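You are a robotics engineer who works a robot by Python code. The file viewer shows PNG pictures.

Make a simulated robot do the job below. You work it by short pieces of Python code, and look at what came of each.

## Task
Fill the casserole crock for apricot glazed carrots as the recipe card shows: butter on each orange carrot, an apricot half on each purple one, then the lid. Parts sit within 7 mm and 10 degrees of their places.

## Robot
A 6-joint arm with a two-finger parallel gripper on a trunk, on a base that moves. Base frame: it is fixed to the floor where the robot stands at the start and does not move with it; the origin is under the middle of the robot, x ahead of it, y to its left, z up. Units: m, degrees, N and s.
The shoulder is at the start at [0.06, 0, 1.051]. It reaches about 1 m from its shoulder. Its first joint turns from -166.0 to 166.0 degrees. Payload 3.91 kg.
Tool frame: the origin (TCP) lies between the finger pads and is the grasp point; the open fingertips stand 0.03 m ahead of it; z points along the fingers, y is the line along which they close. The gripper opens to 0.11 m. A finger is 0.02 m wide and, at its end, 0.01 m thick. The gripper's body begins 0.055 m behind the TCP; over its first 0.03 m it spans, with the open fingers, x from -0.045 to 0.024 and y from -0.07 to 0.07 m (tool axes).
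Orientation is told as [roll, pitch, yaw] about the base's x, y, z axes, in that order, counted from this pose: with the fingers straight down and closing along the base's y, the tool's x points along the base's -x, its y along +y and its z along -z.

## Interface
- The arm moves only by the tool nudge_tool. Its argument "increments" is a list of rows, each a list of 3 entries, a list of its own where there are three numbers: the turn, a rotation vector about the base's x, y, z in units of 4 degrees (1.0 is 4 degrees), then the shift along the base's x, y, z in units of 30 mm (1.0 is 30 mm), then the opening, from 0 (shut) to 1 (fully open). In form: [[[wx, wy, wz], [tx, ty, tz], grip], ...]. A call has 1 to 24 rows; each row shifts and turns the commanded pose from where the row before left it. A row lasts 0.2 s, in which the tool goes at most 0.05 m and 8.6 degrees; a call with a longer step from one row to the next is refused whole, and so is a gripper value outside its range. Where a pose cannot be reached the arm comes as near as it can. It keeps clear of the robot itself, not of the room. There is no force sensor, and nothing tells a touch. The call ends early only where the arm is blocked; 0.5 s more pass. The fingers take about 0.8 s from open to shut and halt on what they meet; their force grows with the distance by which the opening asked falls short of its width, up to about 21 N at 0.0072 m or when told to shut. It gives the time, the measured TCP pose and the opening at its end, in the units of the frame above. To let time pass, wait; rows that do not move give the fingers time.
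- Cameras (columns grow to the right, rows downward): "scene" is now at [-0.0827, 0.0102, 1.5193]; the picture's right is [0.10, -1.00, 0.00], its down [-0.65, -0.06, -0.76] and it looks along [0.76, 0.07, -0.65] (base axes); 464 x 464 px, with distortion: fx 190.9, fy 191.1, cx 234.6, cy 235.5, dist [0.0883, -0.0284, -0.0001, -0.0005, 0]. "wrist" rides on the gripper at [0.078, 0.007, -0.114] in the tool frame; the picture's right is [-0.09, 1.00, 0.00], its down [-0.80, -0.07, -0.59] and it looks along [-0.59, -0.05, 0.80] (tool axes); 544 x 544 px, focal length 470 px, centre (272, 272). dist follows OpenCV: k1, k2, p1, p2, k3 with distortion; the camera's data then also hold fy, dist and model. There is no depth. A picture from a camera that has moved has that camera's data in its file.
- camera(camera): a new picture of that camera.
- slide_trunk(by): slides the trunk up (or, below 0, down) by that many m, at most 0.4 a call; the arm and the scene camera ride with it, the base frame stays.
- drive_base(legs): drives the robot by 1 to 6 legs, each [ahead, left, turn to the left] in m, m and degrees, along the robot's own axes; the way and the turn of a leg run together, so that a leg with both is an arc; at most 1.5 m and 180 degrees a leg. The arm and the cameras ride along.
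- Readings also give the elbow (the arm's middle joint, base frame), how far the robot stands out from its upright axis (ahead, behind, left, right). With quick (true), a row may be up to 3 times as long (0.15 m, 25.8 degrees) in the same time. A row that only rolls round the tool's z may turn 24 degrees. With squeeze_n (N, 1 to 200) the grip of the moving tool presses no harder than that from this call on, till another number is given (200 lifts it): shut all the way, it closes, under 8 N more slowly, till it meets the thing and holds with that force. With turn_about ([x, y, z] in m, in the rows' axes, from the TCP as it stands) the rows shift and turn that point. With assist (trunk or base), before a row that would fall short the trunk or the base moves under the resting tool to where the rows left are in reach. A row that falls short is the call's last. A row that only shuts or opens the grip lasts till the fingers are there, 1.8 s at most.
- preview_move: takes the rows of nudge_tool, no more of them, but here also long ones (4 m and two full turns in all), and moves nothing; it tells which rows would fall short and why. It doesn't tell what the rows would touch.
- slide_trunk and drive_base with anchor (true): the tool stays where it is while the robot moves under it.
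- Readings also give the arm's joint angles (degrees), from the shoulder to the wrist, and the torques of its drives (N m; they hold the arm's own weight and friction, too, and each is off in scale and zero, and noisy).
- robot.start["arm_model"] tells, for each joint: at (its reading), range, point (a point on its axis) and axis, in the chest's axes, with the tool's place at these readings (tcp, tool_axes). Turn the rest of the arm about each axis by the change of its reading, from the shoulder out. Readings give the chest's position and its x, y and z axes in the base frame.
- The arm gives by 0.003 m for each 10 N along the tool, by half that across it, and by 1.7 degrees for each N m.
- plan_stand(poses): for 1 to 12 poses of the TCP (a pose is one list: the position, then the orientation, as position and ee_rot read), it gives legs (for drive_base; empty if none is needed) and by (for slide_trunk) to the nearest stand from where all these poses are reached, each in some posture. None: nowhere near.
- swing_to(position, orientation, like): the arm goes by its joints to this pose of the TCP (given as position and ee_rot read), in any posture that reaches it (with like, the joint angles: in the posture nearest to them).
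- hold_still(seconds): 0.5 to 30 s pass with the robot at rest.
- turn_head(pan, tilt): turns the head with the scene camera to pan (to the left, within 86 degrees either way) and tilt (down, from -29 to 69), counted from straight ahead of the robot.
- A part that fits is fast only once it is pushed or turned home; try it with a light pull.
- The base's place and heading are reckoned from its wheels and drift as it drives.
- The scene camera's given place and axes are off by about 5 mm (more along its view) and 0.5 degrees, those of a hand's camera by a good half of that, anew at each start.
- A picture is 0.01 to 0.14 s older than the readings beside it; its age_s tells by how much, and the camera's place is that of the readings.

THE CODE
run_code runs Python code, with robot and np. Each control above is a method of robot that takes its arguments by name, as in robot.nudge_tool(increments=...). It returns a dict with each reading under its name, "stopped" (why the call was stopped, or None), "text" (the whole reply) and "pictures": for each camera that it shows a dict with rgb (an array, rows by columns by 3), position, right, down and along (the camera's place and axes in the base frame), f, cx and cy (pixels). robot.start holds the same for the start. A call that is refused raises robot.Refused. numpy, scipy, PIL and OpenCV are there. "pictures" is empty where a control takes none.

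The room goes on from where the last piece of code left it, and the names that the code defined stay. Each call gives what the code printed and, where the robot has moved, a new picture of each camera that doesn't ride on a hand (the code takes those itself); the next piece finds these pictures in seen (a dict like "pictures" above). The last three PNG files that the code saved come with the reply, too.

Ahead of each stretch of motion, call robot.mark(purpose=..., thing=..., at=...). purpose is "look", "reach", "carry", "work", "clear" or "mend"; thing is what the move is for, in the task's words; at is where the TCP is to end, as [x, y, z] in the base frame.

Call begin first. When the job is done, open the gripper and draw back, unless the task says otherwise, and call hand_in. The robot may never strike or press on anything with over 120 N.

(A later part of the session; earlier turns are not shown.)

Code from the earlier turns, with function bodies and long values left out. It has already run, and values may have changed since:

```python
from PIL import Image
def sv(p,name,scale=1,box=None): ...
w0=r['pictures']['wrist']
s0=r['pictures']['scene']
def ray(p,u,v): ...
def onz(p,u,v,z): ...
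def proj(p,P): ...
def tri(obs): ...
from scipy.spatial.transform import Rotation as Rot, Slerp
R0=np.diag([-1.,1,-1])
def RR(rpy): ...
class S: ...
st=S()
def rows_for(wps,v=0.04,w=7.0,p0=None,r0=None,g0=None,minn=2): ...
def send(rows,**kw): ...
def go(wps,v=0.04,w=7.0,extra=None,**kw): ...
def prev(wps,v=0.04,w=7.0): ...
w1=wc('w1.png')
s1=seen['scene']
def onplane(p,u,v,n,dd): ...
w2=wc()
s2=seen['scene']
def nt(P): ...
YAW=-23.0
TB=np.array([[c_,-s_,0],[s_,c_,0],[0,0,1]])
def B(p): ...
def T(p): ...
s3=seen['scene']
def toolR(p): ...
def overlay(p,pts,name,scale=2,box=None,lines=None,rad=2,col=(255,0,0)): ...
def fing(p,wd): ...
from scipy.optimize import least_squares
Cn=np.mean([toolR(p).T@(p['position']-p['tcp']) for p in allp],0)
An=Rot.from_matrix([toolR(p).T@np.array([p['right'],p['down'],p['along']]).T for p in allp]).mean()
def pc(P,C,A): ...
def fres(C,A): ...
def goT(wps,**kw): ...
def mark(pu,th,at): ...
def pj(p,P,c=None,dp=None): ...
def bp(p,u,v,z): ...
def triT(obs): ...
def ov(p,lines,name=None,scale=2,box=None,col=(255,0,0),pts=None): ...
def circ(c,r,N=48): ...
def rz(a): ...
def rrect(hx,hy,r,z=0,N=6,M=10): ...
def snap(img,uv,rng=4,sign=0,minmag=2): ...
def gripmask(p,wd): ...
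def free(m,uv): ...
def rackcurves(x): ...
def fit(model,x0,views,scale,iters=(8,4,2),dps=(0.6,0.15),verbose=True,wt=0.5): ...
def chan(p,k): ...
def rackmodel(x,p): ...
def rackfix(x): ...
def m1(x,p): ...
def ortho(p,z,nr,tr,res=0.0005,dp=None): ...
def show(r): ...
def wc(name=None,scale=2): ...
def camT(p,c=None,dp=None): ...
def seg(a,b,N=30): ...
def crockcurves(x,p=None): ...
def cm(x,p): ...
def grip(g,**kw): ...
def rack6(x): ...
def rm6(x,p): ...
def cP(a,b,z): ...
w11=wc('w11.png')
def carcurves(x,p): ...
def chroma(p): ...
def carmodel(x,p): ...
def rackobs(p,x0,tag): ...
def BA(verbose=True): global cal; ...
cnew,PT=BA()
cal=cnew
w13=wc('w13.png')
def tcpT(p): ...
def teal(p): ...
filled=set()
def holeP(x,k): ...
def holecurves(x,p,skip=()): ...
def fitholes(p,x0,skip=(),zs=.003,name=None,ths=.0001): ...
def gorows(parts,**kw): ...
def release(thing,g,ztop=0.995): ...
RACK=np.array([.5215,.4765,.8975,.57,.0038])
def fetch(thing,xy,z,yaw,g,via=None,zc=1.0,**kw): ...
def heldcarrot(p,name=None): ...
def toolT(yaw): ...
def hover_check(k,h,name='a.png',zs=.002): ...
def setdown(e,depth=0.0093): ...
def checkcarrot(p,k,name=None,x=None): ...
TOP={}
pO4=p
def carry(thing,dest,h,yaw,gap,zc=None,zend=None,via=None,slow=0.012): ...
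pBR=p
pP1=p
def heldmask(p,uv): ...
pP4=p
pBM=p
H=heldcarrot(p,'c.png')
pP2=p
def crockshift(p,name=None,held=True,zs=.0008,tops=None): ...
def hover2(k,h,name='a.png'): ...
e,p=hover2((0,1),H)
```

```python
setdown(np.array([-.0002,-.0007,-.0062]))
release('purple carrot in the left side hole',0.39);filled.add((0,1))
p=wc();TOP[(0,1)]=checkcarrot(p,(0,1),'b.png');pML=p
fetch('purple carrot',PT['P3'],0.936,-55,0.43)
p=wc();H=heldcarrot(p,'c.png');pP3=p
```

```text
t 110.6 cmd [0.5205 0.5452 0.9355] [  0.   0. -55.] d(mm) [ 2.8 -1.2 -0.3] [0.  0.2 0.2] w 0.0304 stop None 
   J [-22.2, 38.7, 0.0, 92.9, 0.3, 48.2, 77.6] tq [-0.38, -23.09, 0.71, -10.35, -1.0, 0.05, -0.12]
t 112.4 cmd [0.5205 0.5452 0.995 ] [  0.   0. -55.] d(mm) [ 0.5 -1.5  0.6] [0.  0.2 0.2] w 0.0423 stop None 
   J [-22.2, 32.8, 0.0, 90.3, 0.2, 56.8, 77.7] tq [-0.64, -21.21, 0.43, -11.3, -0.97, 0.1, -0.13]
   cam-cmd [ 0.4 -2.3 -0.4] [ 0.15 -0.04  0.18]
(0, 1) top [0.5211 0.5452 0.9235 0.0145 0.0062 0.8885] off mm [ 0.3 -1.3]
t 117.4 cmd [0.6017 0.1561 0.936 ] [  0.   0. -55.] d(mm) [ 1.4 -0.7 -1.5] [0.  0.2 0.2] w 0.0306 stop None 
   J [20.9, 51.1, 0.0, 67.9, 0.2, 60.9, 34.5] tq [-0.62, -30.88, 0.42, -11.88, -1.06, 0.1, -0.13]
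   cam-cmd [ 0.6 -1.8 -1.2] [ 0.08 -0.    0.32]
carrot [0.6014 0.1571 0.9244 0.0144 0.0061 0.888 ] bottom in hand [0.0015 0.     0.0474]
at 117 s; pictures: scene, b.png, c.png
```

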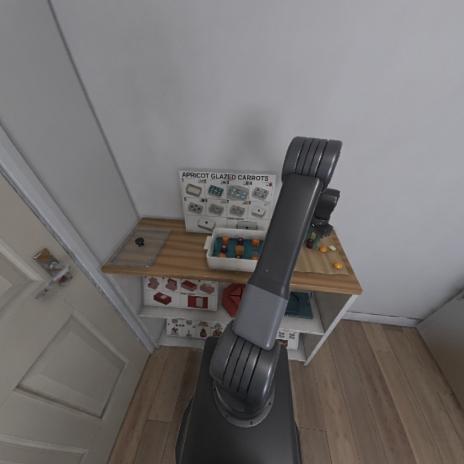

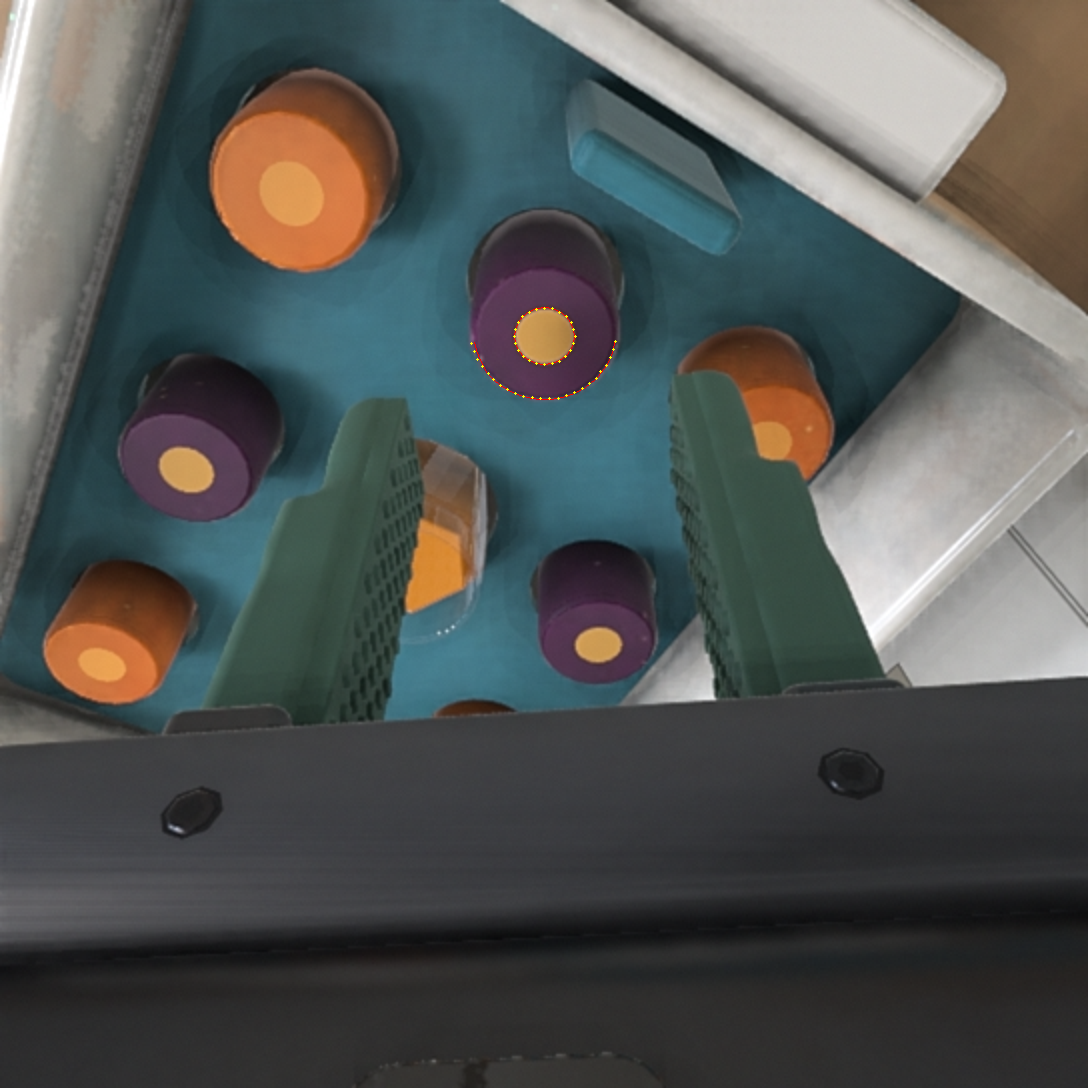

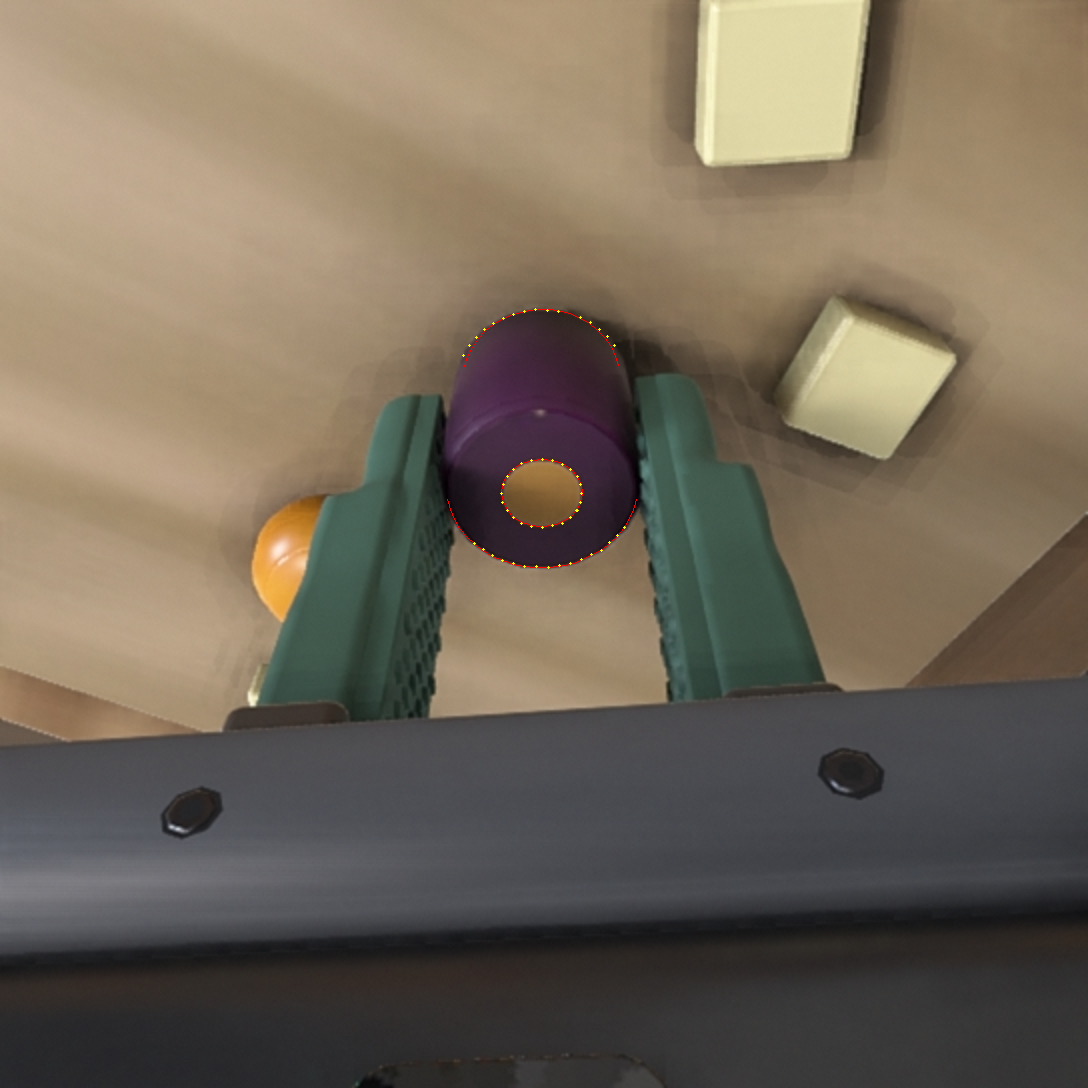

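```python
H[2]=0.0473
carry('purple carrot into the right side hole',holeP(RACK,(0,-1))+[0,-.0003,0],H,-55,-0.0093)
e,p=hover2((0,-1),H)
assert np.linalg.norm(e[:2])<0.0025 and e[2]>0.006
release('purple carrot in the right side hole',0.39);filled.add((0,-1))
p=wc();TOP[(0,-1)]=checkcarrot(p,(0,-1),'b.png');pMR=p
```

```text
t 121.2 cmd [0.5224 0.4053 0.9355] [  0.   0. -55.] d(mm) [ 2.2 -2.2 -1.9] [0.  0.1 0.2] w 0.0306 stop None 
   J [-5.2, 37.5, 0.0, 95.4, 0.2, 47.0, 60.6] tq [-0.38, -22.41, 0.64, -8.77, -0.94, 0.07, -0.19]
   cam-cmd [ 0.8 -2.7 -0.9] [ 0.11 -0.05  0.24]
n 30 med 0.23 x [0.0007, -0.0005, -0.0018] 
  sd [0.0002, 0.0003, 0.0005] 
  dp [[-0.0, 0.0, 0.0, -0.02, 0.0, -0.0]]
bottom [0.5224 0.4059 0.8876] err mm [0.5 0.2 8.1]
t 123.1 cmd [0.5224 0.4053 0.995 ] [  0.   0. -55.] d(mm) [ 1.2 -2.  -0.9] [0.  0.1 0.2] w 0.0425 stop None 
   J [-5.2, 31.5, 0.0, 92.8, 0.2, 55.6, 60.6] tq [-0.04, -20.5, 0.43, -11.07, -0.89, 0.14, -0.19]
   cam-cmd [ 1.  -3.3 -1.5] [0.15 0.   0.29]
(0, -1) top [0.5225 0.4056 0.9235 0.0146 0.0062 0.8885] off mm [ 0.3 -0.9]
at 123 s; pictures: scene, a.png, b.png
```

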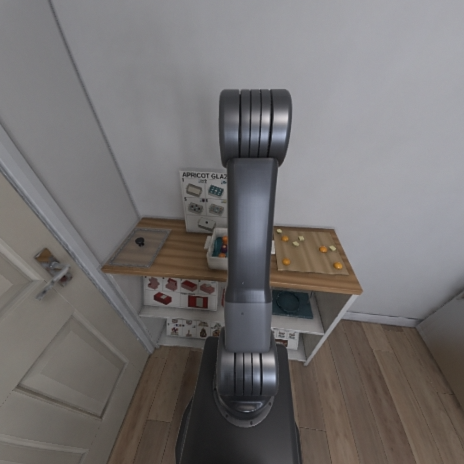

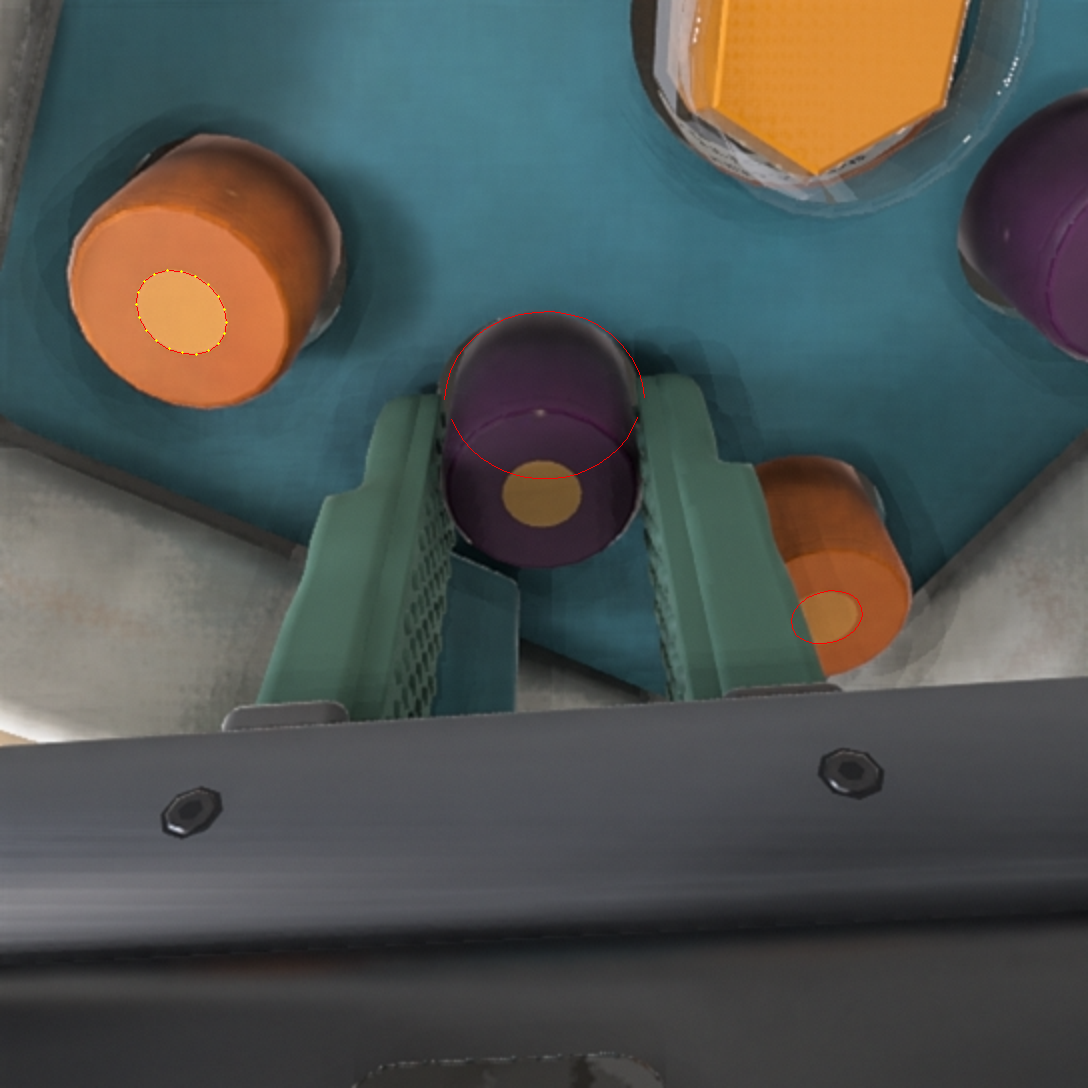

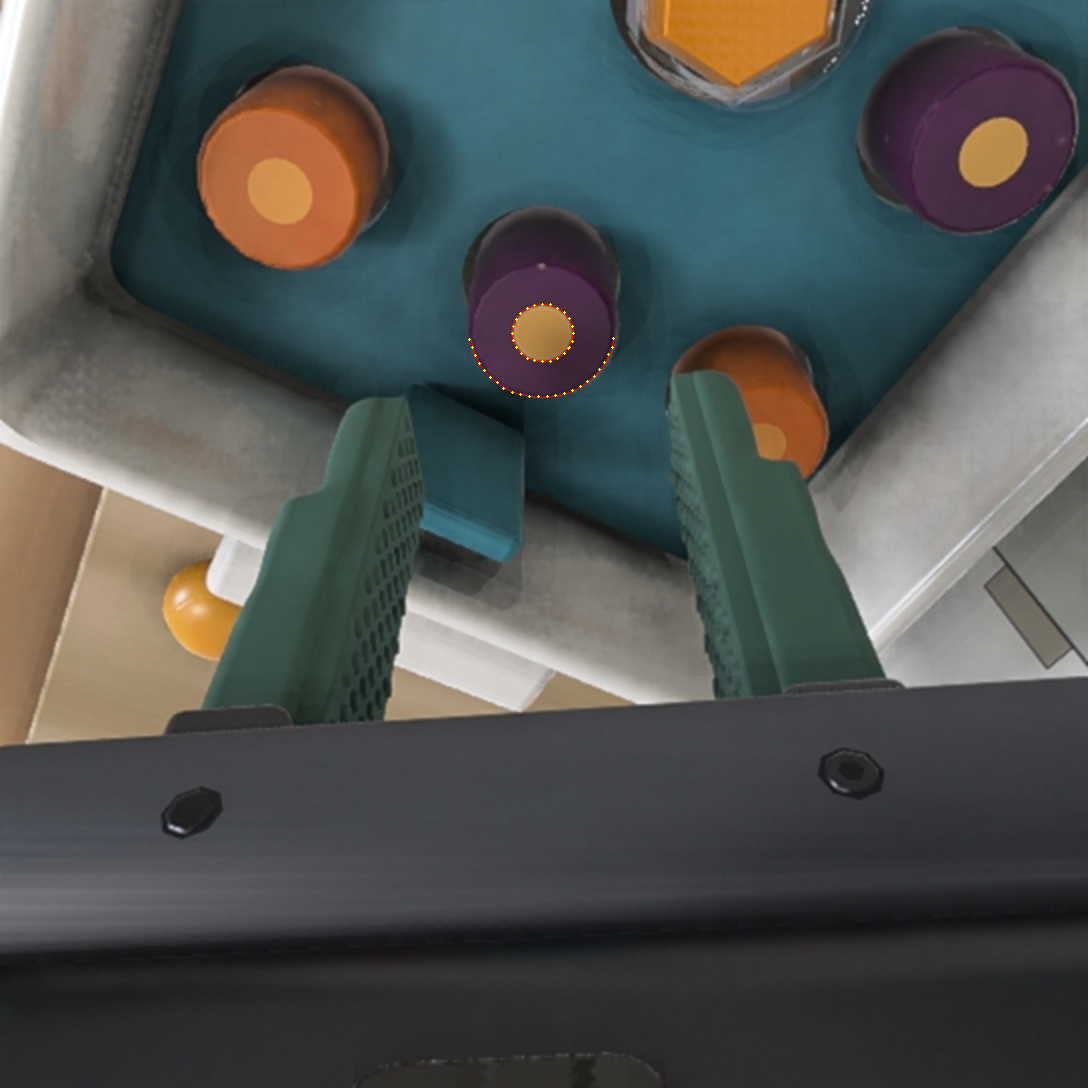

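```python
from scipy.spatial import ConvexHull
def boxV(x):
    cx,cy,yaw,a,b,zt,zb=x[:7]
    return np.array([rz(yaw)@np.array([i*a,j*b,0])+[cx,cy,z] for z in(zb,zt) for i,j in[(1,1),(-1,1),(-1,-1),(1,-1)]])
def boxedges(x,p,xref=None):
    V_=boxV(x);h=ConvexHull(pj(p,boxV(x if xref is None else xref))).vertices
    return [np.linspace(V_[h[i]],V_[h[(i+1)%len(h)]],14)[2:-2] for i in range(len(h))]
def yel(p):
    if 'yel' not in p:
        I=p['rgb'].astype(float)+8;p['yel']=np.clip(np.log(I[...,1]/I[...,0]),-.2,0)*200+np.log(I[...,1])*30
    return p['yel']
def fitbutter(x0,views,sc=(.005,.005,15,.001,.001,.002,.001),iters=(6,4,2),dps=(.5,.08),held=False):
    x0=np.array(x0,float)
    def m(x,p): return [(c,yel(p),0,None) for c in boxedges(x,p,x0)]
    return fit(m,x0,views,sc,iters=iters,dps=dps)
def ang(p,a,b,z=.899):
    d=bp(p,b[0]/2,b[1]/2,z)-bp(p,a[0]/2,a[1]/2,z);return np.degrees(np.arctan2(d[1],d[0]))%90
BU={}
init={'B1':(bp(w11,589/2,241/2,.899),ang(w11,(585,286),(634,248)),[w11,pP3,pP2]),
      'B2':(bp(w11,716/2,320/2,.899),ang(w11,(689,357),(750,346)),[w11,pO4,pP4,pP3]),
      'B3':(bp(w11,584/2,608/2,.899),ang(w11,(577,634),(617,614)),[w11,w13,pP4]),
      'B4':(bp(w1,252/2,485/2,.899),ang(w11,(851,30),(905,3)),[w1,w11,pBR,pO4,pBM])}
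tiles=[]
for k,(c,a,vs) in init.items():
    print(k,c.round(4),a.round(1));x,E=fitbutter([c[0],c[1],a,.011,.011,.899,.889],vs);BU[k]=x
    row=Image.new('RGB',(5*300,300))
    for i,p in enumerate(vs):
        uv=pj(p,[x[0],x[1],.895])[0].astype(int);row.paste(ov(p,boxedges(x,p),None,3,(uv[0]-50,uv[1]-50,uv[0]+50,uv[1]+50),pts=E[i]),(i*300,0))
    tiles.append(np.array(row))
Image.fromarray(np.vstack(tiles)).save('a.png')
im=Image.fromarray(w2['rgb'][::-1,::-1]);im.crop((160,415,400,544)).resize((1680,903),Image.BICUBIC).save('b.png')
```

```text
B1 [0.6046 0.2204 0.899 ] 34.9
n 156 med 0.25 x [0.6053, 0.219, 33.5545, 0.0108, 0.0096, 0.8988, 0.8878] 
  sd [0.0004, 0.0004, 0.2945, 0.0001, 0.0001, 0.0007, 0.0007] 
  dp [[0.25, 0.55, -0.32, 0.09, -0.02, 0.02], [-0.32, 0.48, 0.27, 0.03, 0.01, -0.0], [0.06, -1.01, 0.36, -0.08, -0.02, -0.03]]
B2 [0.6473 0.1895 0.899 ] 6.9
n 254 med 0.18 x [0.6488, 0.1888, 8.7073, 0.0107, 0.0107, 0.8987, 0.8881] 
  sd [0.0004, 0.0003, 0.1849, 0.0001, 0.0, 0.0006, 0.0006] 
  dp [[0.57, 0.19, -0.54, 0.06, -0.08, 0.07], [-0.38, -0.22, -0.16, -0.01, 0.03, -0.02], [-0.42, -0.35, 0.56, -0.01, 0.01, -0.02], [0.22, 0.39, 0.37, 0.03, -0.03, 0.02]]
B3 [0.5951 0.0623 0.899 ] 29.7
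n 121 med 0.15 x [0.5962, 0.0608, 29.7738, 0.0105, 0.0102, 0.8944, 0.8913] 
  sd [0.0004, 0.0005, 0.3109, 0.0001, 0.0001, 0.0008, 0.0008] 
  dp [[0.76, 1.21, -0.9, 0.27, -0.11, 0.09], [-1.06, 0.6, -0.3, 0.04, 0.07, -0.01], [0.3, -1.8, 0.91, -0.15, -0.03, -0.01]]
B4 [0.6893 0.2927 0.899 ] 21.5
n 115 med 0.1 x [0.69, 0.2909, 22.4049, 0.0107, 0.0112, 0.8994, 0.8894] 
  sd [0.0006, 0.0004, 0.6258, 0.0002, 0.0005, 0.0007, 0.0007] 
  dp [[-0.21, 0.1, -0.32, 0.05, 0.11, 0.0], [0.35, 0.2, 0.06, 0.03, -0.05, 0.02], [-0.0, -0.0, -0.0, -0.0, -0.0, 0.0], [-0.09, -0.05, -0.02, -0.0, 0.01, -0.0], [-0.05, -0.22, 0.16, -0.03, -0.01, -0.02]]
at 123 s; pictures: a.png, b.png
```

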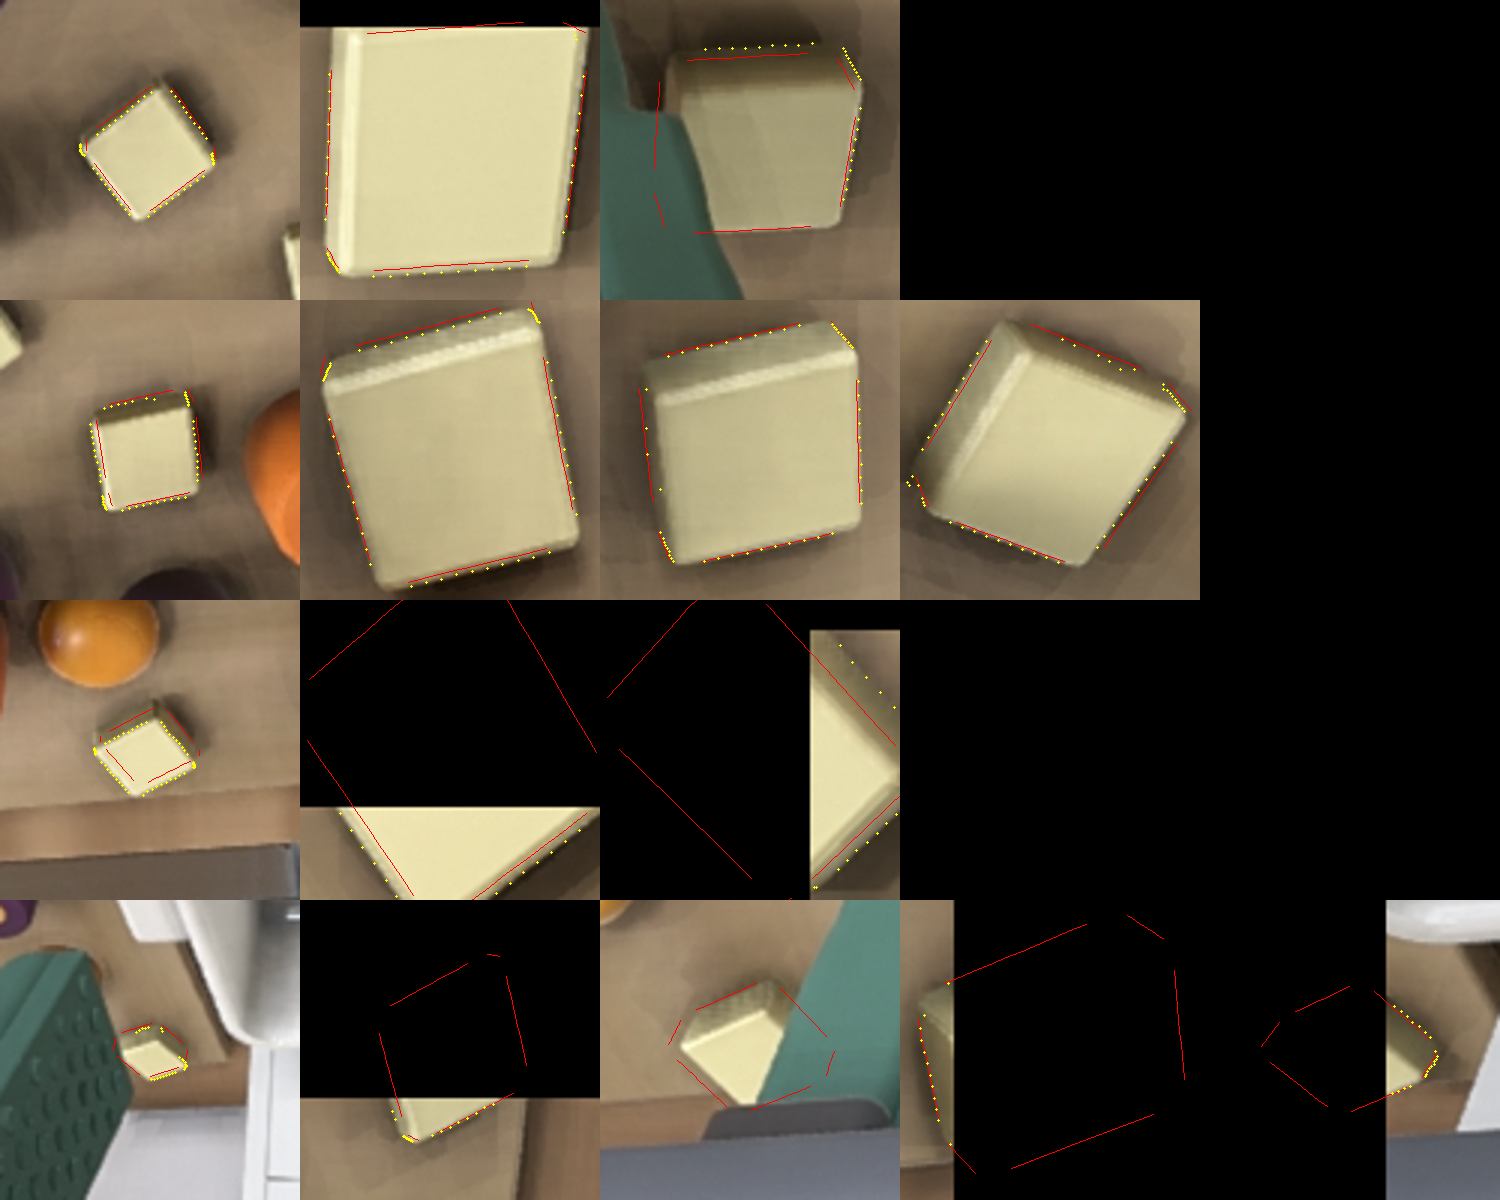

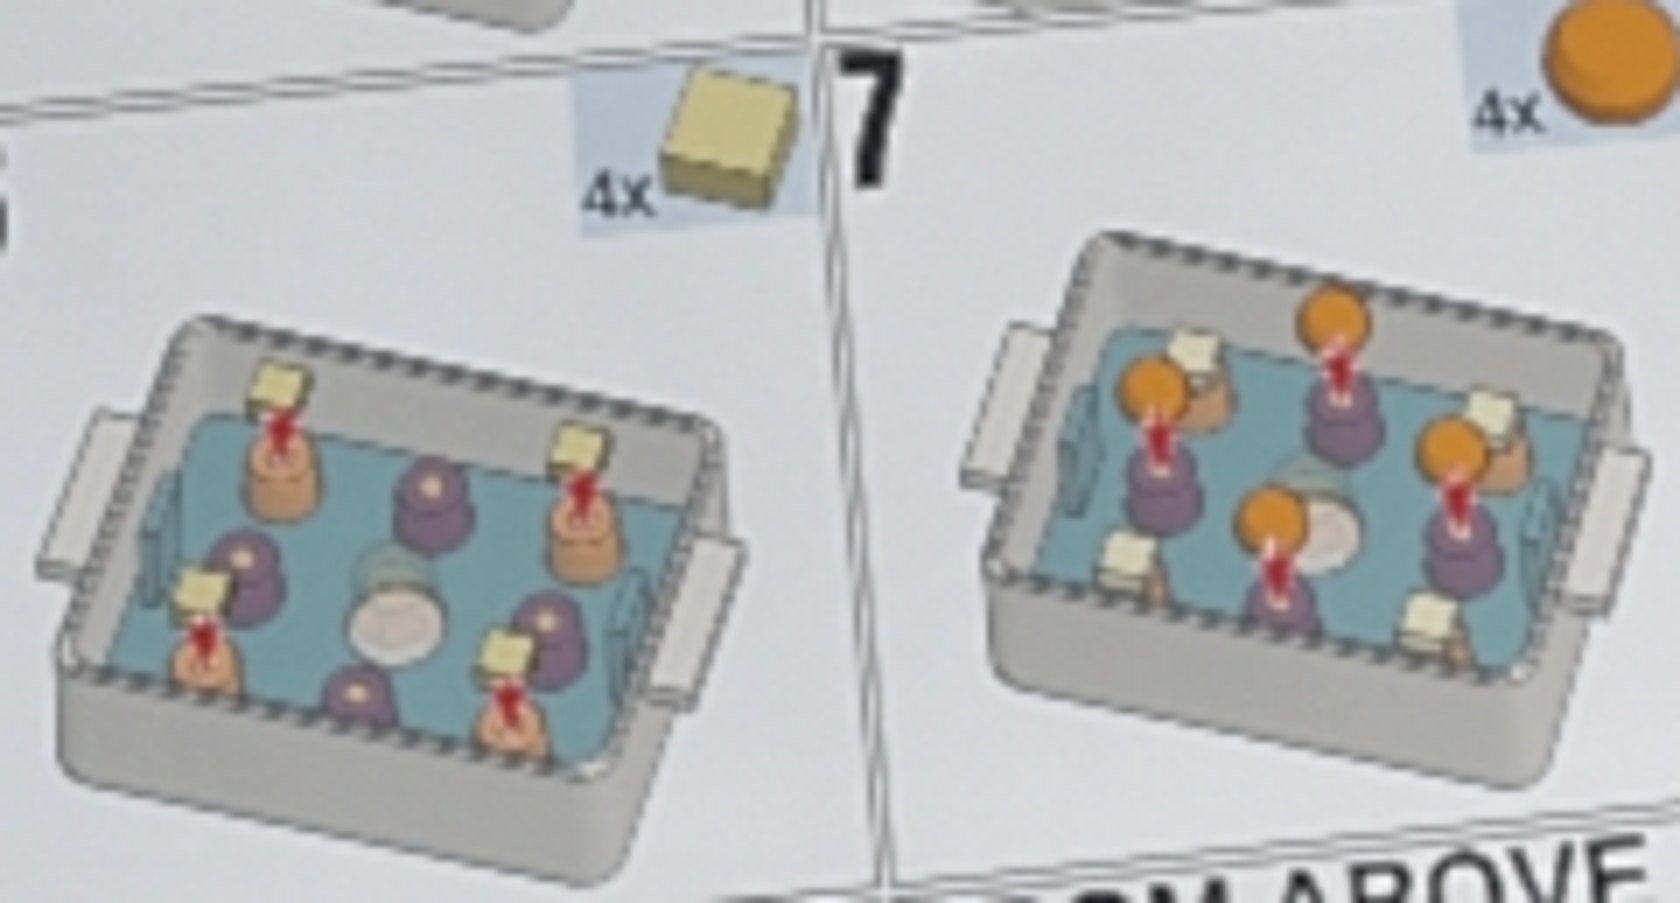

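```python
def boxlines(lo,hi):
    import itertools
    V_=np.array(list(itertools.product(*zip(lo,hi))));return [[V_[i],V_[j]] for i in range(8) for j in range(i) if (V_[i]!=V_[j]).sum()==1]
def gl(tcp,rpy):
    Rt=RR(rpy).as_matrix()@R0
    L=boxlines((-.045,-.07,-.085),(.024,.07,-.055))+[[(0,0,.03),(0,0,-.205)]]+[[(0,-.1,z),(0,.1,z)] for z in(-.115,-.145)]
    return [np.array(l)@Rt.T+tcp for l in L]
PO=0.5
a=overlay(s0,None,None,9,(35,130,185,250),gl(w0['tcp'],w0['rpy']));b=overlay(s0,None,None,9,(35,130,185,250),[])
b.save('a.png');a.save('b.png')
print('card corner',bp(pP1,882/2,683/2,.88),'edge',[triT([(pBM,95/2,612/2),(pBM,95/2,612/2)]) if 0 else None])
for uv in[(95,612),(50,740)]:
    C,A=camT(pBM);d=A@np.array([(uv[0]/2-272)/469.5,(uv[1]/2-272)/469.5,1])
    # card plane n = 0.665+0.21(z-0.982)
    s_=(0.665+0.21*(C[2]-.982)-C[0])/(d[0]-.21*d[2]);print(C+s_*d)
```

```text
card corner [0.65565002 0.343202   0.88      ] edge [None]
[0.64995671 0.34983711 0.91036528]
[0.65796901 0.35078128 0.9485191 ]
at 123 s; pictures: a.png, b.png
```

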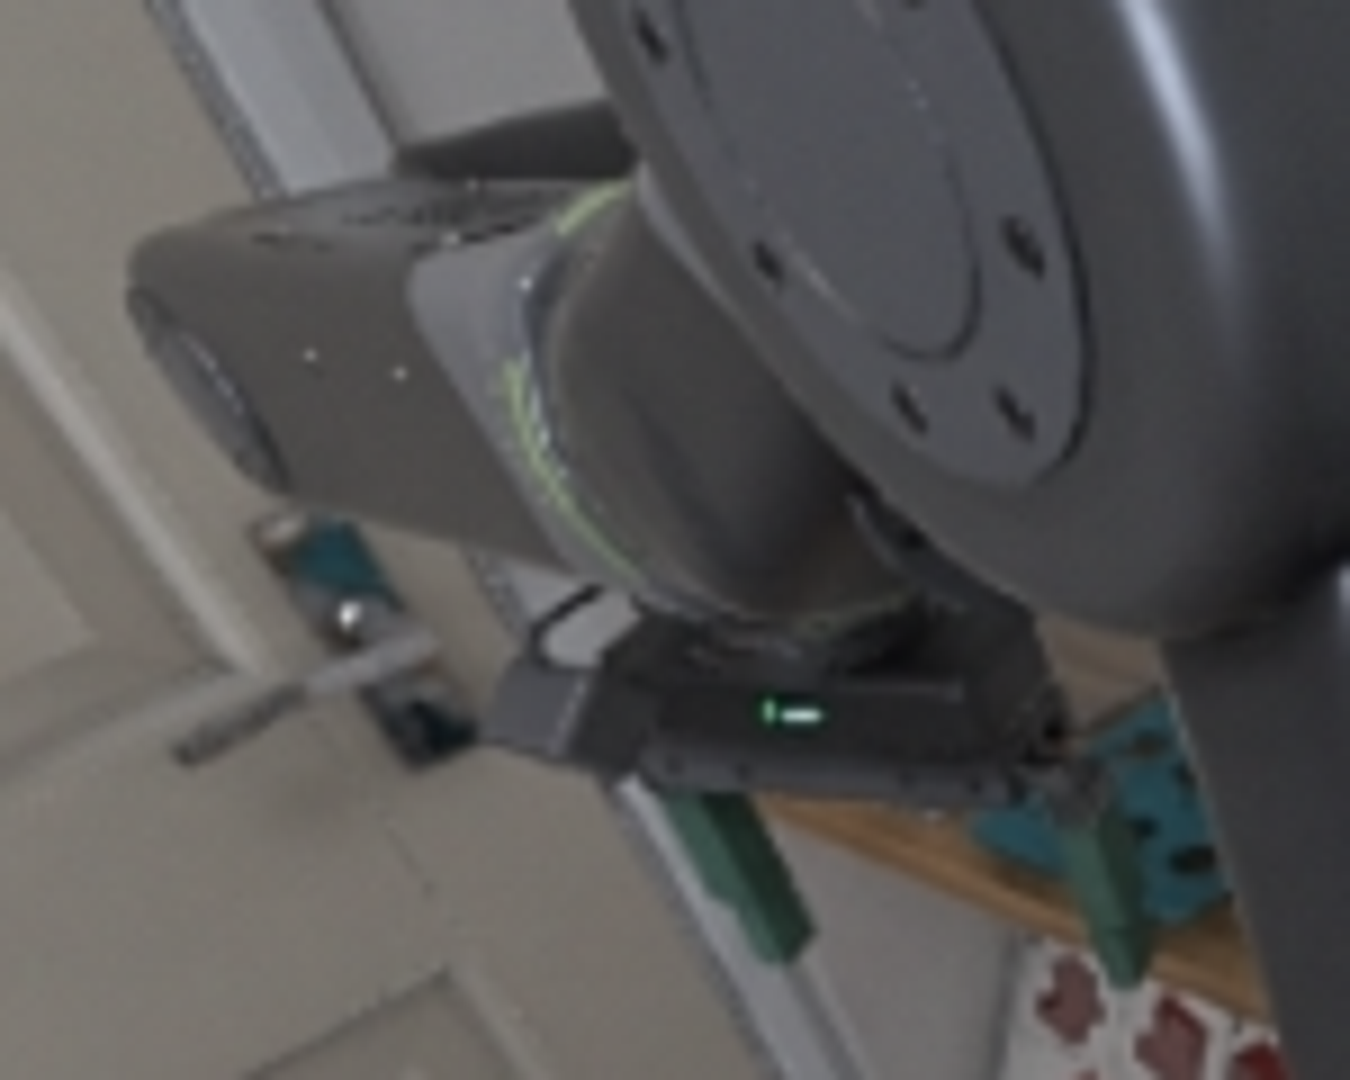

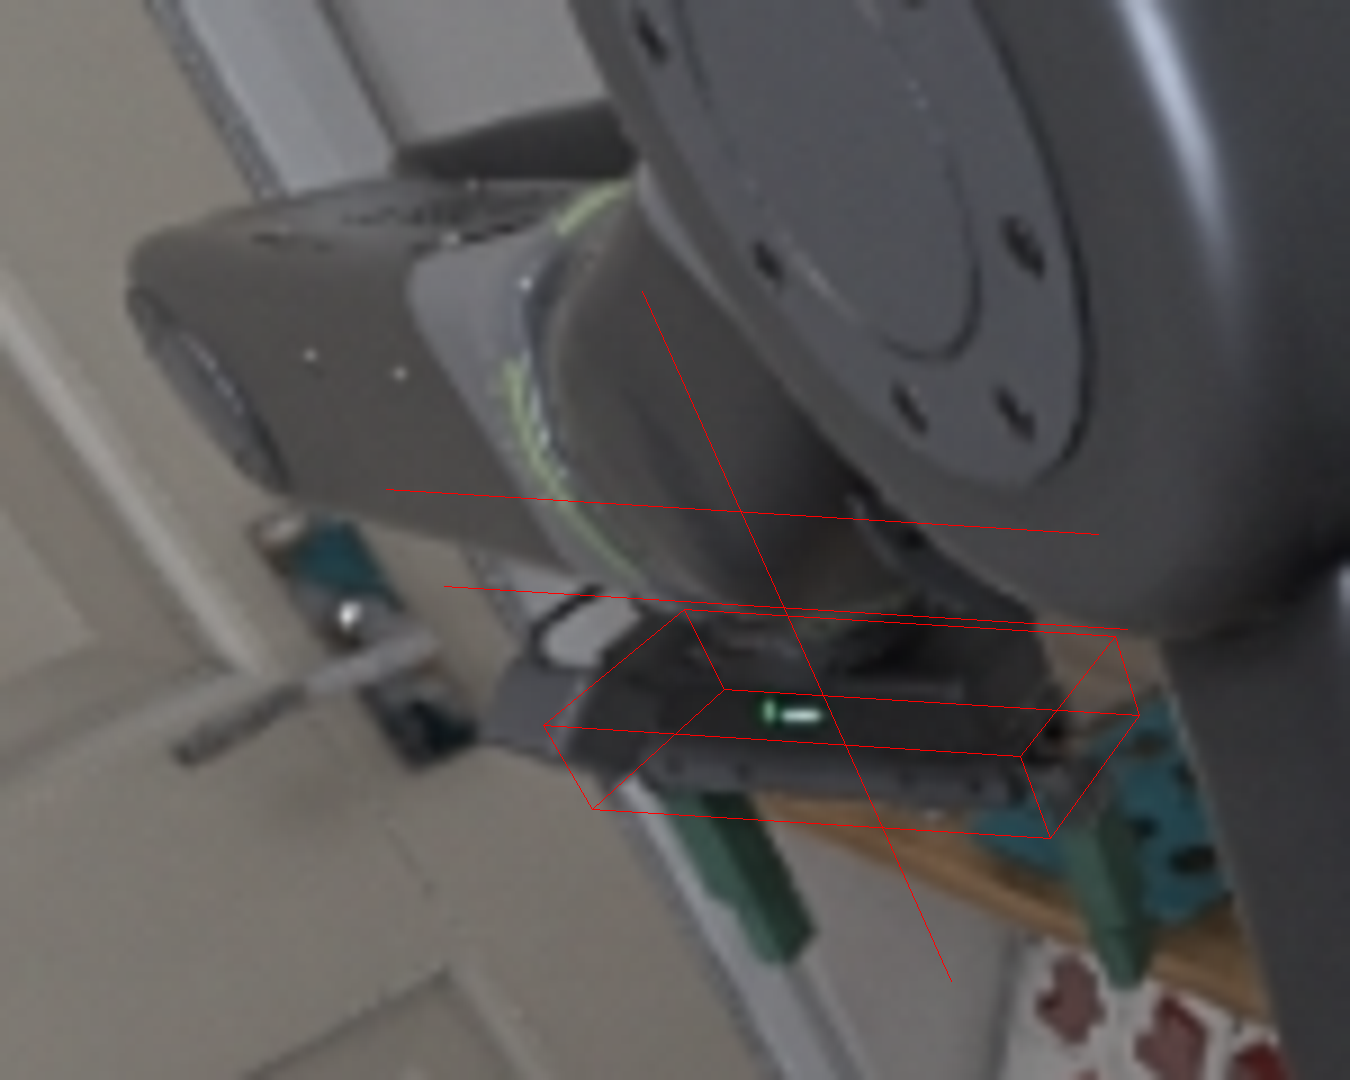

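```python
am=robot.start['arm_model'];AT=np.array(am['at']);AP=np.array(am['point']);AX=np.array(am['axis']);IDX=[0,1,3,4,5,6]
def chest(r): return np.array(r['chest position']),np.array(r['chest axes']).T
def fk(q,ch):
    Rm=np.eye(3);t=np.zeros(3);F={}
    for i in IDX:
        Ri=Rot.from_rotvec(AX[i]/np.linalg.norm(AX[i])*np.radians(q[i]-AT[i])).as_matrix()
        t=t+Rm@(AP[i]-Ri@AP[i]);Rm=Rm@Ri;F[i]=(ch[1]@Rm,ch[0]+ch[1]@t)
    Rw,tw=F[6];return Rw@np.array(am['tcp'])+tw,Rw@np.array(am['tool_axes']).T,F
CH=chest(st.last)
print(fk(st.last['joint angles'],CH)[0],st.last['position'])
def ik(pT,rpy,q0):
    Rt=RR([rpy[0],rpy[1],YAW+rpy[2]]).as_matrix()@R0 if not isinstance(rpy,Rot) else rpy.as_matrix()@R0;pb=B(pT);q0=np.array(q0,float)
    def f(x):
        q=q0.copy();q[IDX]=x;p,Rm,_=fk(q,CH);return np.r_[(p-pb)*1000,np.degrees(Rot.from_matrix(Rm@Rt.T).as_rotvec())*3,(x-q0[IDX])*.002]
    s=least_squares(f,q0[IDX]);q=q0.copy();q[IDX]=s.x;return q
ch0=chest(robot.start)
Js={'s0':(s0,robot.start['joint angles'],ch0),'s1':(s1,[-52.1,23.3,0,72.2,-19.3,78.6,74.8],ch0),'s2':(s2,[-46.3,39.2,0,70.2,-58.5,62.2,94.6],ch0),'s3':(s3,[-51.1,22.8,0,87.4,.2,69.8,50.9],CH)}
a6=AX[5]/np.linalg.norm(AX[5]);a5=AX[4]/np.linalg.norm(AX[4]);a56=np.cross(a5,a6)
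def ring(s,r,F): 
    a=np.linspace(0,2*np.pi,25);P=AP[5]+s*a6+r*(np.cos(a)[:,None]*a5+np.sin(a)[:,None]*a56);return P@F[4][0].T+F[4][1]
o=Image.new('RGB',(1440,1200))
for i,(k,(p,q,ch)) in enumerate(Js.items()):
    F=fk(q,ch)[2];uv=proj(p,F[4][0]@AP[5]+F[4][1])[0].astype(int)
    o.paste(overlay(p,None,None,6,(uv[0]-70,uv[1]-45,uv[0]+50,uv[1]+55),[ring(s,.04,F) for s in(0,.06,.1)]),(i%2*720,i//2*600))
o.save('a.png')
```

```text
[0.63961072 0.16737378 0.99406947] [0.6396, 0.1667, 0.9941]
at 123 s; pictures: a.png
```

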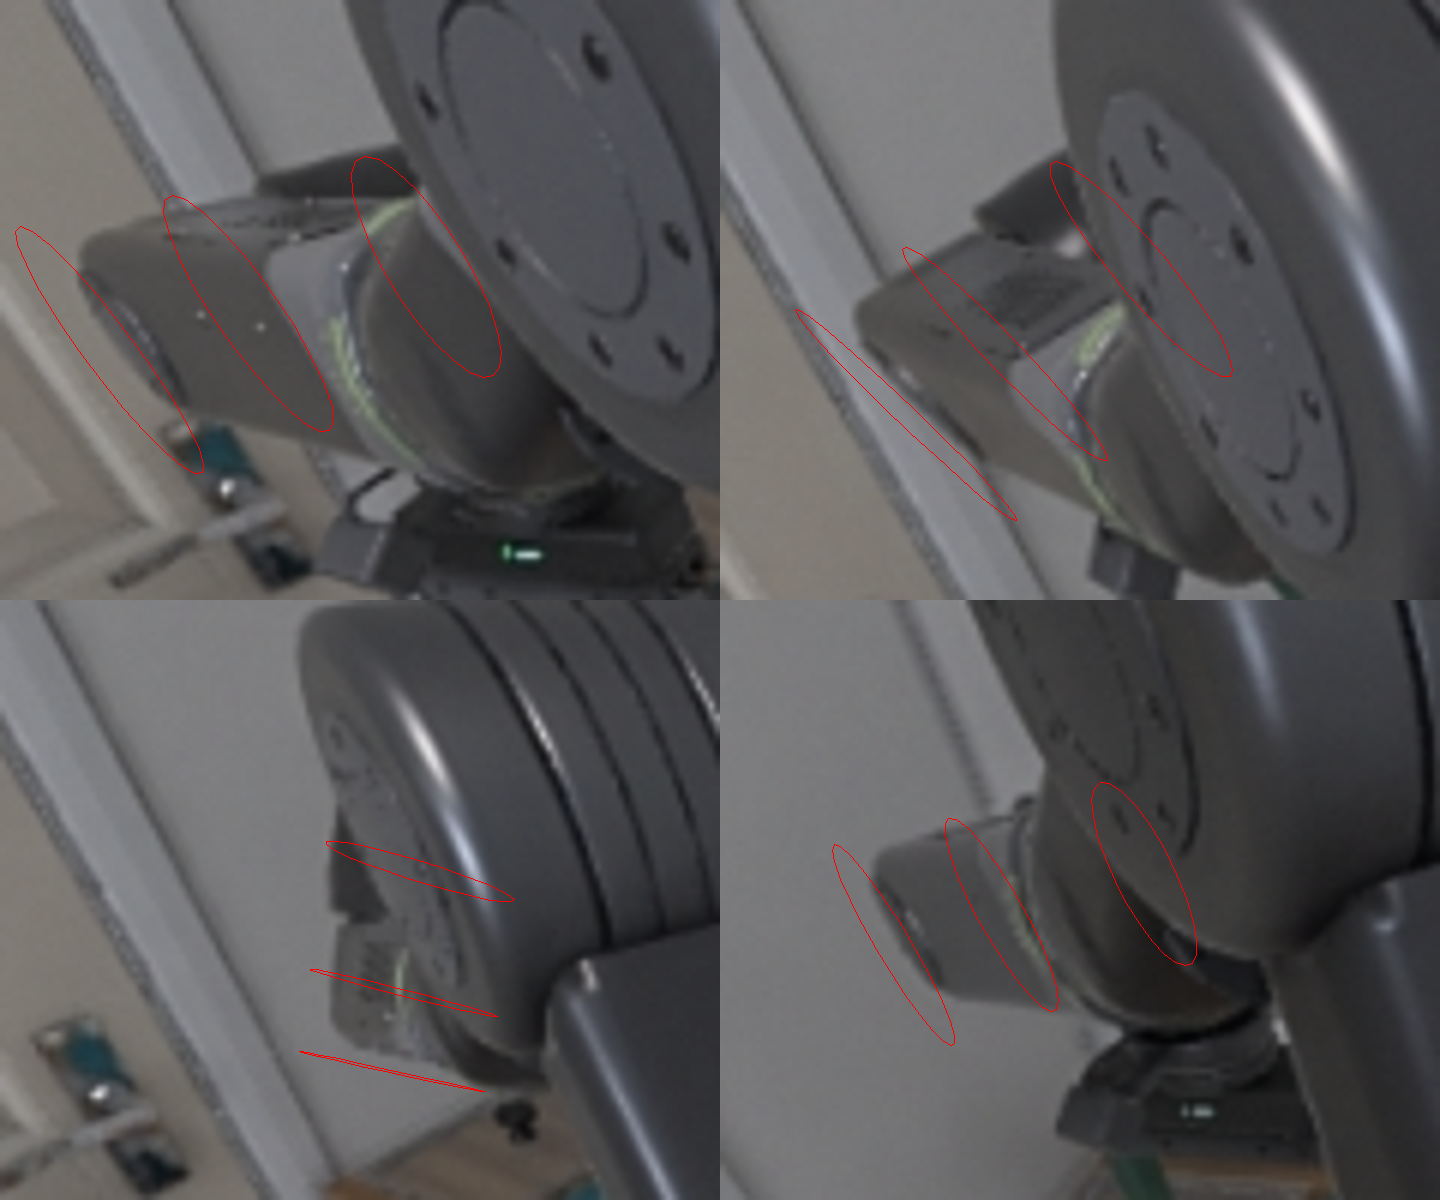

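```python
def cylpts(c,a,s0_,s1_,r,n1=6,n2=14):
    a=a/np.linalg.norm(a);u=np.cross(a,[.3,.5,.8]);u/=np.linalg.norm(u);v=np.cross(a,u);an=np.linspace(0,2*np.pi,n2,endpoint=False)
    return np.concatenate([c+s*a+r*(np.cos(an)[:,None]*u+np.sin(an)[:,None]*v) for s in np.linspace(s0_,s1_,n1)])
def boxpts(lo,hi,n=6):
    g=np.stack(np.meshgrid(*[np.linspace(a,b,n) for a,b in zip(lo,hi)]),-1).reshape(-1,3);return g
HOUS=np.r_[cylpts(AP[5],a6,-.055,.093,.034,10),cylpts(AP[5],a5,-.2,0,.055)]
def robotpts(q,wd=.04):
    p,Rm,F=fk(q,CH);D={}
    D['housing']=HOUS@F[4][0].T+F[4][1]
    D['wrist']=cylpts(np.zeros(3),np.array([0,0,1.]),-.26,-.085,.048,10)@Rm.T+p
    D['body']=boxpts((-.045,-.07,-.11),(.024,.07,-.055),9)@Rm.T+p
    D['cam']=boxpts((.024,-.03,-.15),(.105,.04,-.10),5)@Rm.T+p
    return {k:v@TB for k,v in D.items()}
def sdbox(P,lo,hi):
    d=np.maximum(np.array(lo)-P,P-np.array(hi));return np.linalg.norm(np.maximum(d,0),axis=1)+np.minimum(d.max(1),0)
LW=1.02
def clear(q):
    out={}
    for k,P in robotpts(q).items():
        Pc=P.copy();Pc[:,0]-=0.665+0.21*(P[:,2]-.982)-0.0165*(P[:,1]-.35)
        for ob,d in [('card',sdbox(Pc,(0,.345,.88),(.012,.76,1.2))),('wall',.755-P[:,0]),('lwall',LW-P[:,1]),('crock',sdbox(P,(.423,.345,.88),(.621,.606,.95))),('top',P[:,2]-.905)]:
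            if d.min()<out.get(ob,(9,))[0]: out[ob]=(round(float(d.min()),3),k)
    return {k:v for k,v in out.items() if v[0]<.05}
qn=st.last['joint angles']
def tcpfor(tip,pitch,yaw):
    """TCP for fingertip centre 'tip' with the tool leaning by pitch"""
    return np.array(tip)-RR([0,pitch,yaw]).as_matrix()@R0@np.array([0,0,.03])
for nm,xy,yaw in[('B1',(.605,.2197),34),('B2',(.6483,.189),8.5),('B3',(.5955,.062),30),('O4',(.688,.185),0),('B4',(.6897,.2915),22)]:
    q=ik([*xy,.922],[0,0,yaw],qn);print(nm,q.round(0),clear(q))
for th in(25,30,35,40,45):
    q=ik(tcpfor([.6897,.2915,.897],-th,22),[0,-th,22],[10,40,0,80,50,30,-70]);print('B4',th,q.round(0),clear(q))
for k in[(1,-1),(-1,-1),(1,1),(-1,1)]:
  for yaw in(0.6,90.6):
    q=ik(tcpfor([*TOP[k][:2],.932],-38,yaw),[0,-38,yaw],[10,40,0,80,50,30,-70]);print(k,yaw,q.round(0),clear(q))
# finger profile and crock walls
Cc=Cn+cal[:3]/1000;Ac=(An*Rot.from_rotvec(np.radians(cal[3:]))).as_matrix()
for uv in[(750,463),(718,460),(700,385),(822,680),(635,378)]:
    d=Ac@np.array([(uv[0]/2-272)/469.5,(uv[1]/2-272)/469.5,1]);print(uv,(Cc+d*(.01-Cc[0])/d[0]).round(4))
```

```text
B1 [ 15.  50.   0.  73.  -0.  57. -48.] {}
B2 [ 17.  55.   0.  62.  -0.  63. -24.] {'wall': (0.049, 'housing')}
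B3 [ 29.  57.   0.  59.  -0.  64. -58.] {}
O4 [ 16.  60.   0.  53.  -0.  68. -15.] {'wall': (0.01, 'housing')}
B4 [  7.  56.   0.  60.  -0.  64. -28.] {'card': (-0.006, 'body'), 'wall': (-0.003, 'body'), 'crock': (0.034, 'body')}
B4 25 [ 12.  49.   0.  74.  22.  38. -49.] {'card': (-0.001, 'body'), 'wall': (0.035, 'body'), 'crock': (0.017, 'body')}
B4 30 [ 14.  49.   0.  76.  31.  34. -57.] {'card': (0.006, 'body'), 'wall': (0.042, 'body'), 'crock': (0.015, 'body')}
B4 35 [ 15.  48.   0.  77.  41.  32. -67.] {'card': (0.013, 'body'), 'crock': (0.014, 'body'), 'top': (0.038, 'cam')}
B4 40 [ 17.  48.   0.  79.  52.  31. -79.] {'card': (0.02, 'body'), 'crock': (0.013, 'body'), 'top': (0.024, 'cam')}
B4 45 [ 20.  49.   0.  80.  64.  31. -92.] {'card': (0.028, 'body'), 'crock': (0.013, 'body'), 'top': (0.01, 'cam')}
(1, -1) 0.6 [ -5.  33.   0. 110.  14.  -1. -10.] {'crock': (0.018, 'cam')}
(1, -1) 90.6 [  13.   46.    0.   76.   39.   72. -120.] {'card': (0.019, 'body'), 'crock': (0.035, 'body')}
(-1, -1) 0.6 [ -3.  22.   0. 120.  60.  -2. -58.] {'crock': (0.044, 'body')}
(-1, -1) 90.6 [  16.   37.    0.   95.   40.   67. -128.] {'crock': (0.035, 'body')}
(1, 1) 0.6 [ -11.   33.    0.  102.  137.  -10. -129.] {'crock': (0.022, 'cam')}
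(1, 1) 90.6 [  -2.   44.    0.   80.   44.   63. -111.] {'card': (0.017, 'body'), 'crock': (0.02, 'cam')}
(-1, 1) 0.6 [-21.  24.   0. 115. 108. -14. -92.] {'crock': (0.045, 'body')}
(-1, 1) 90.6 [  -3.   34.    0.   99.   48.   56. -118.] {'crock': (0.02, 'cam')}
(750, 463) [0.01   0.0294 0.0018]
(718, 460) [0.01   0.0253 0.0033]
(700, 385) [0.01   0.0259 0.0259]
(822, 680) [ 0.01    0.0292 -0.04  ]
(635, 378) [0.01   0.016  0.0301]
at 123 s; pictures: none, as the robot has not moved
```

```python
def heldbutter(p,name=None,zt=.899):
    o,Rt=tcpT(p);c=o+Rt@[0,0,.03];yw=np.degrees(np.arctan2(Rt[1,1],Rt[0,1]))-90
    def cur(x):
        return [seg((s*x[3],-.008,zt-.0003),(s*x[3],.008,zt-.0003),16)@rz(x[2]).T+[x[0],x[1],0] for s in(1,)]+[seg((-x[3],-.008,zt-.0098),(-x[3],.008,zt-.0098),16)@rz(x[2]).T+[x[0],x[1],0]]
    x,E=fit(lambda x,p:[(cu,yel(p),0,None) for cu in cur(x)],[c[0],c[1],yw,.0108],[p],[.004,.0003,8,.0002],iters=(7,4,2),dps=(.01,.001),verbose=False)
    h=Rt.T@(np.array([x[0],x[1],zt-.01])-o);h[1]=0;print('butter',x.round(4),'yaw in hand',round(x[2]-yw,1),'bottom in hand',h.round(4))
    if name: ov(p,cur(x),name,6,(190,120,360,290),pts=E[0])
    return h,x[2]-yw
fetch('butter pat',(.6483,.189),0.922,8.5,0.34,squeeze_n=10)
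p=wc('b.png');H,dy=heldbutter(p,'a.png')
```

```text
t 128.4 cmd [0.6477 0.1894 0.922 ] [0.  0.  8.5] d(mm) [ 1.2 -0.9 -0.3] [ 0.4 -0.1 -0.1] w 0.0215 stop None 
   J [16.7, 55.3, 0.0, 61.7, 0.4, 62.9, -24.5] tq [-0.33, -32.29, 0.46, -12.04, -1.11, 0.13, -0.11]
   cam-cmd [ 2.5 -1.5 -1.7] [ 0.36 -0.11 -0.23]
butter [0.6496 0.1893 7.8752 0.0109] yaw in hand -0.5 bottom in hand [-0.001   0.      0.0327]
at 128 s; pictures: scene, b.png, a.png
```

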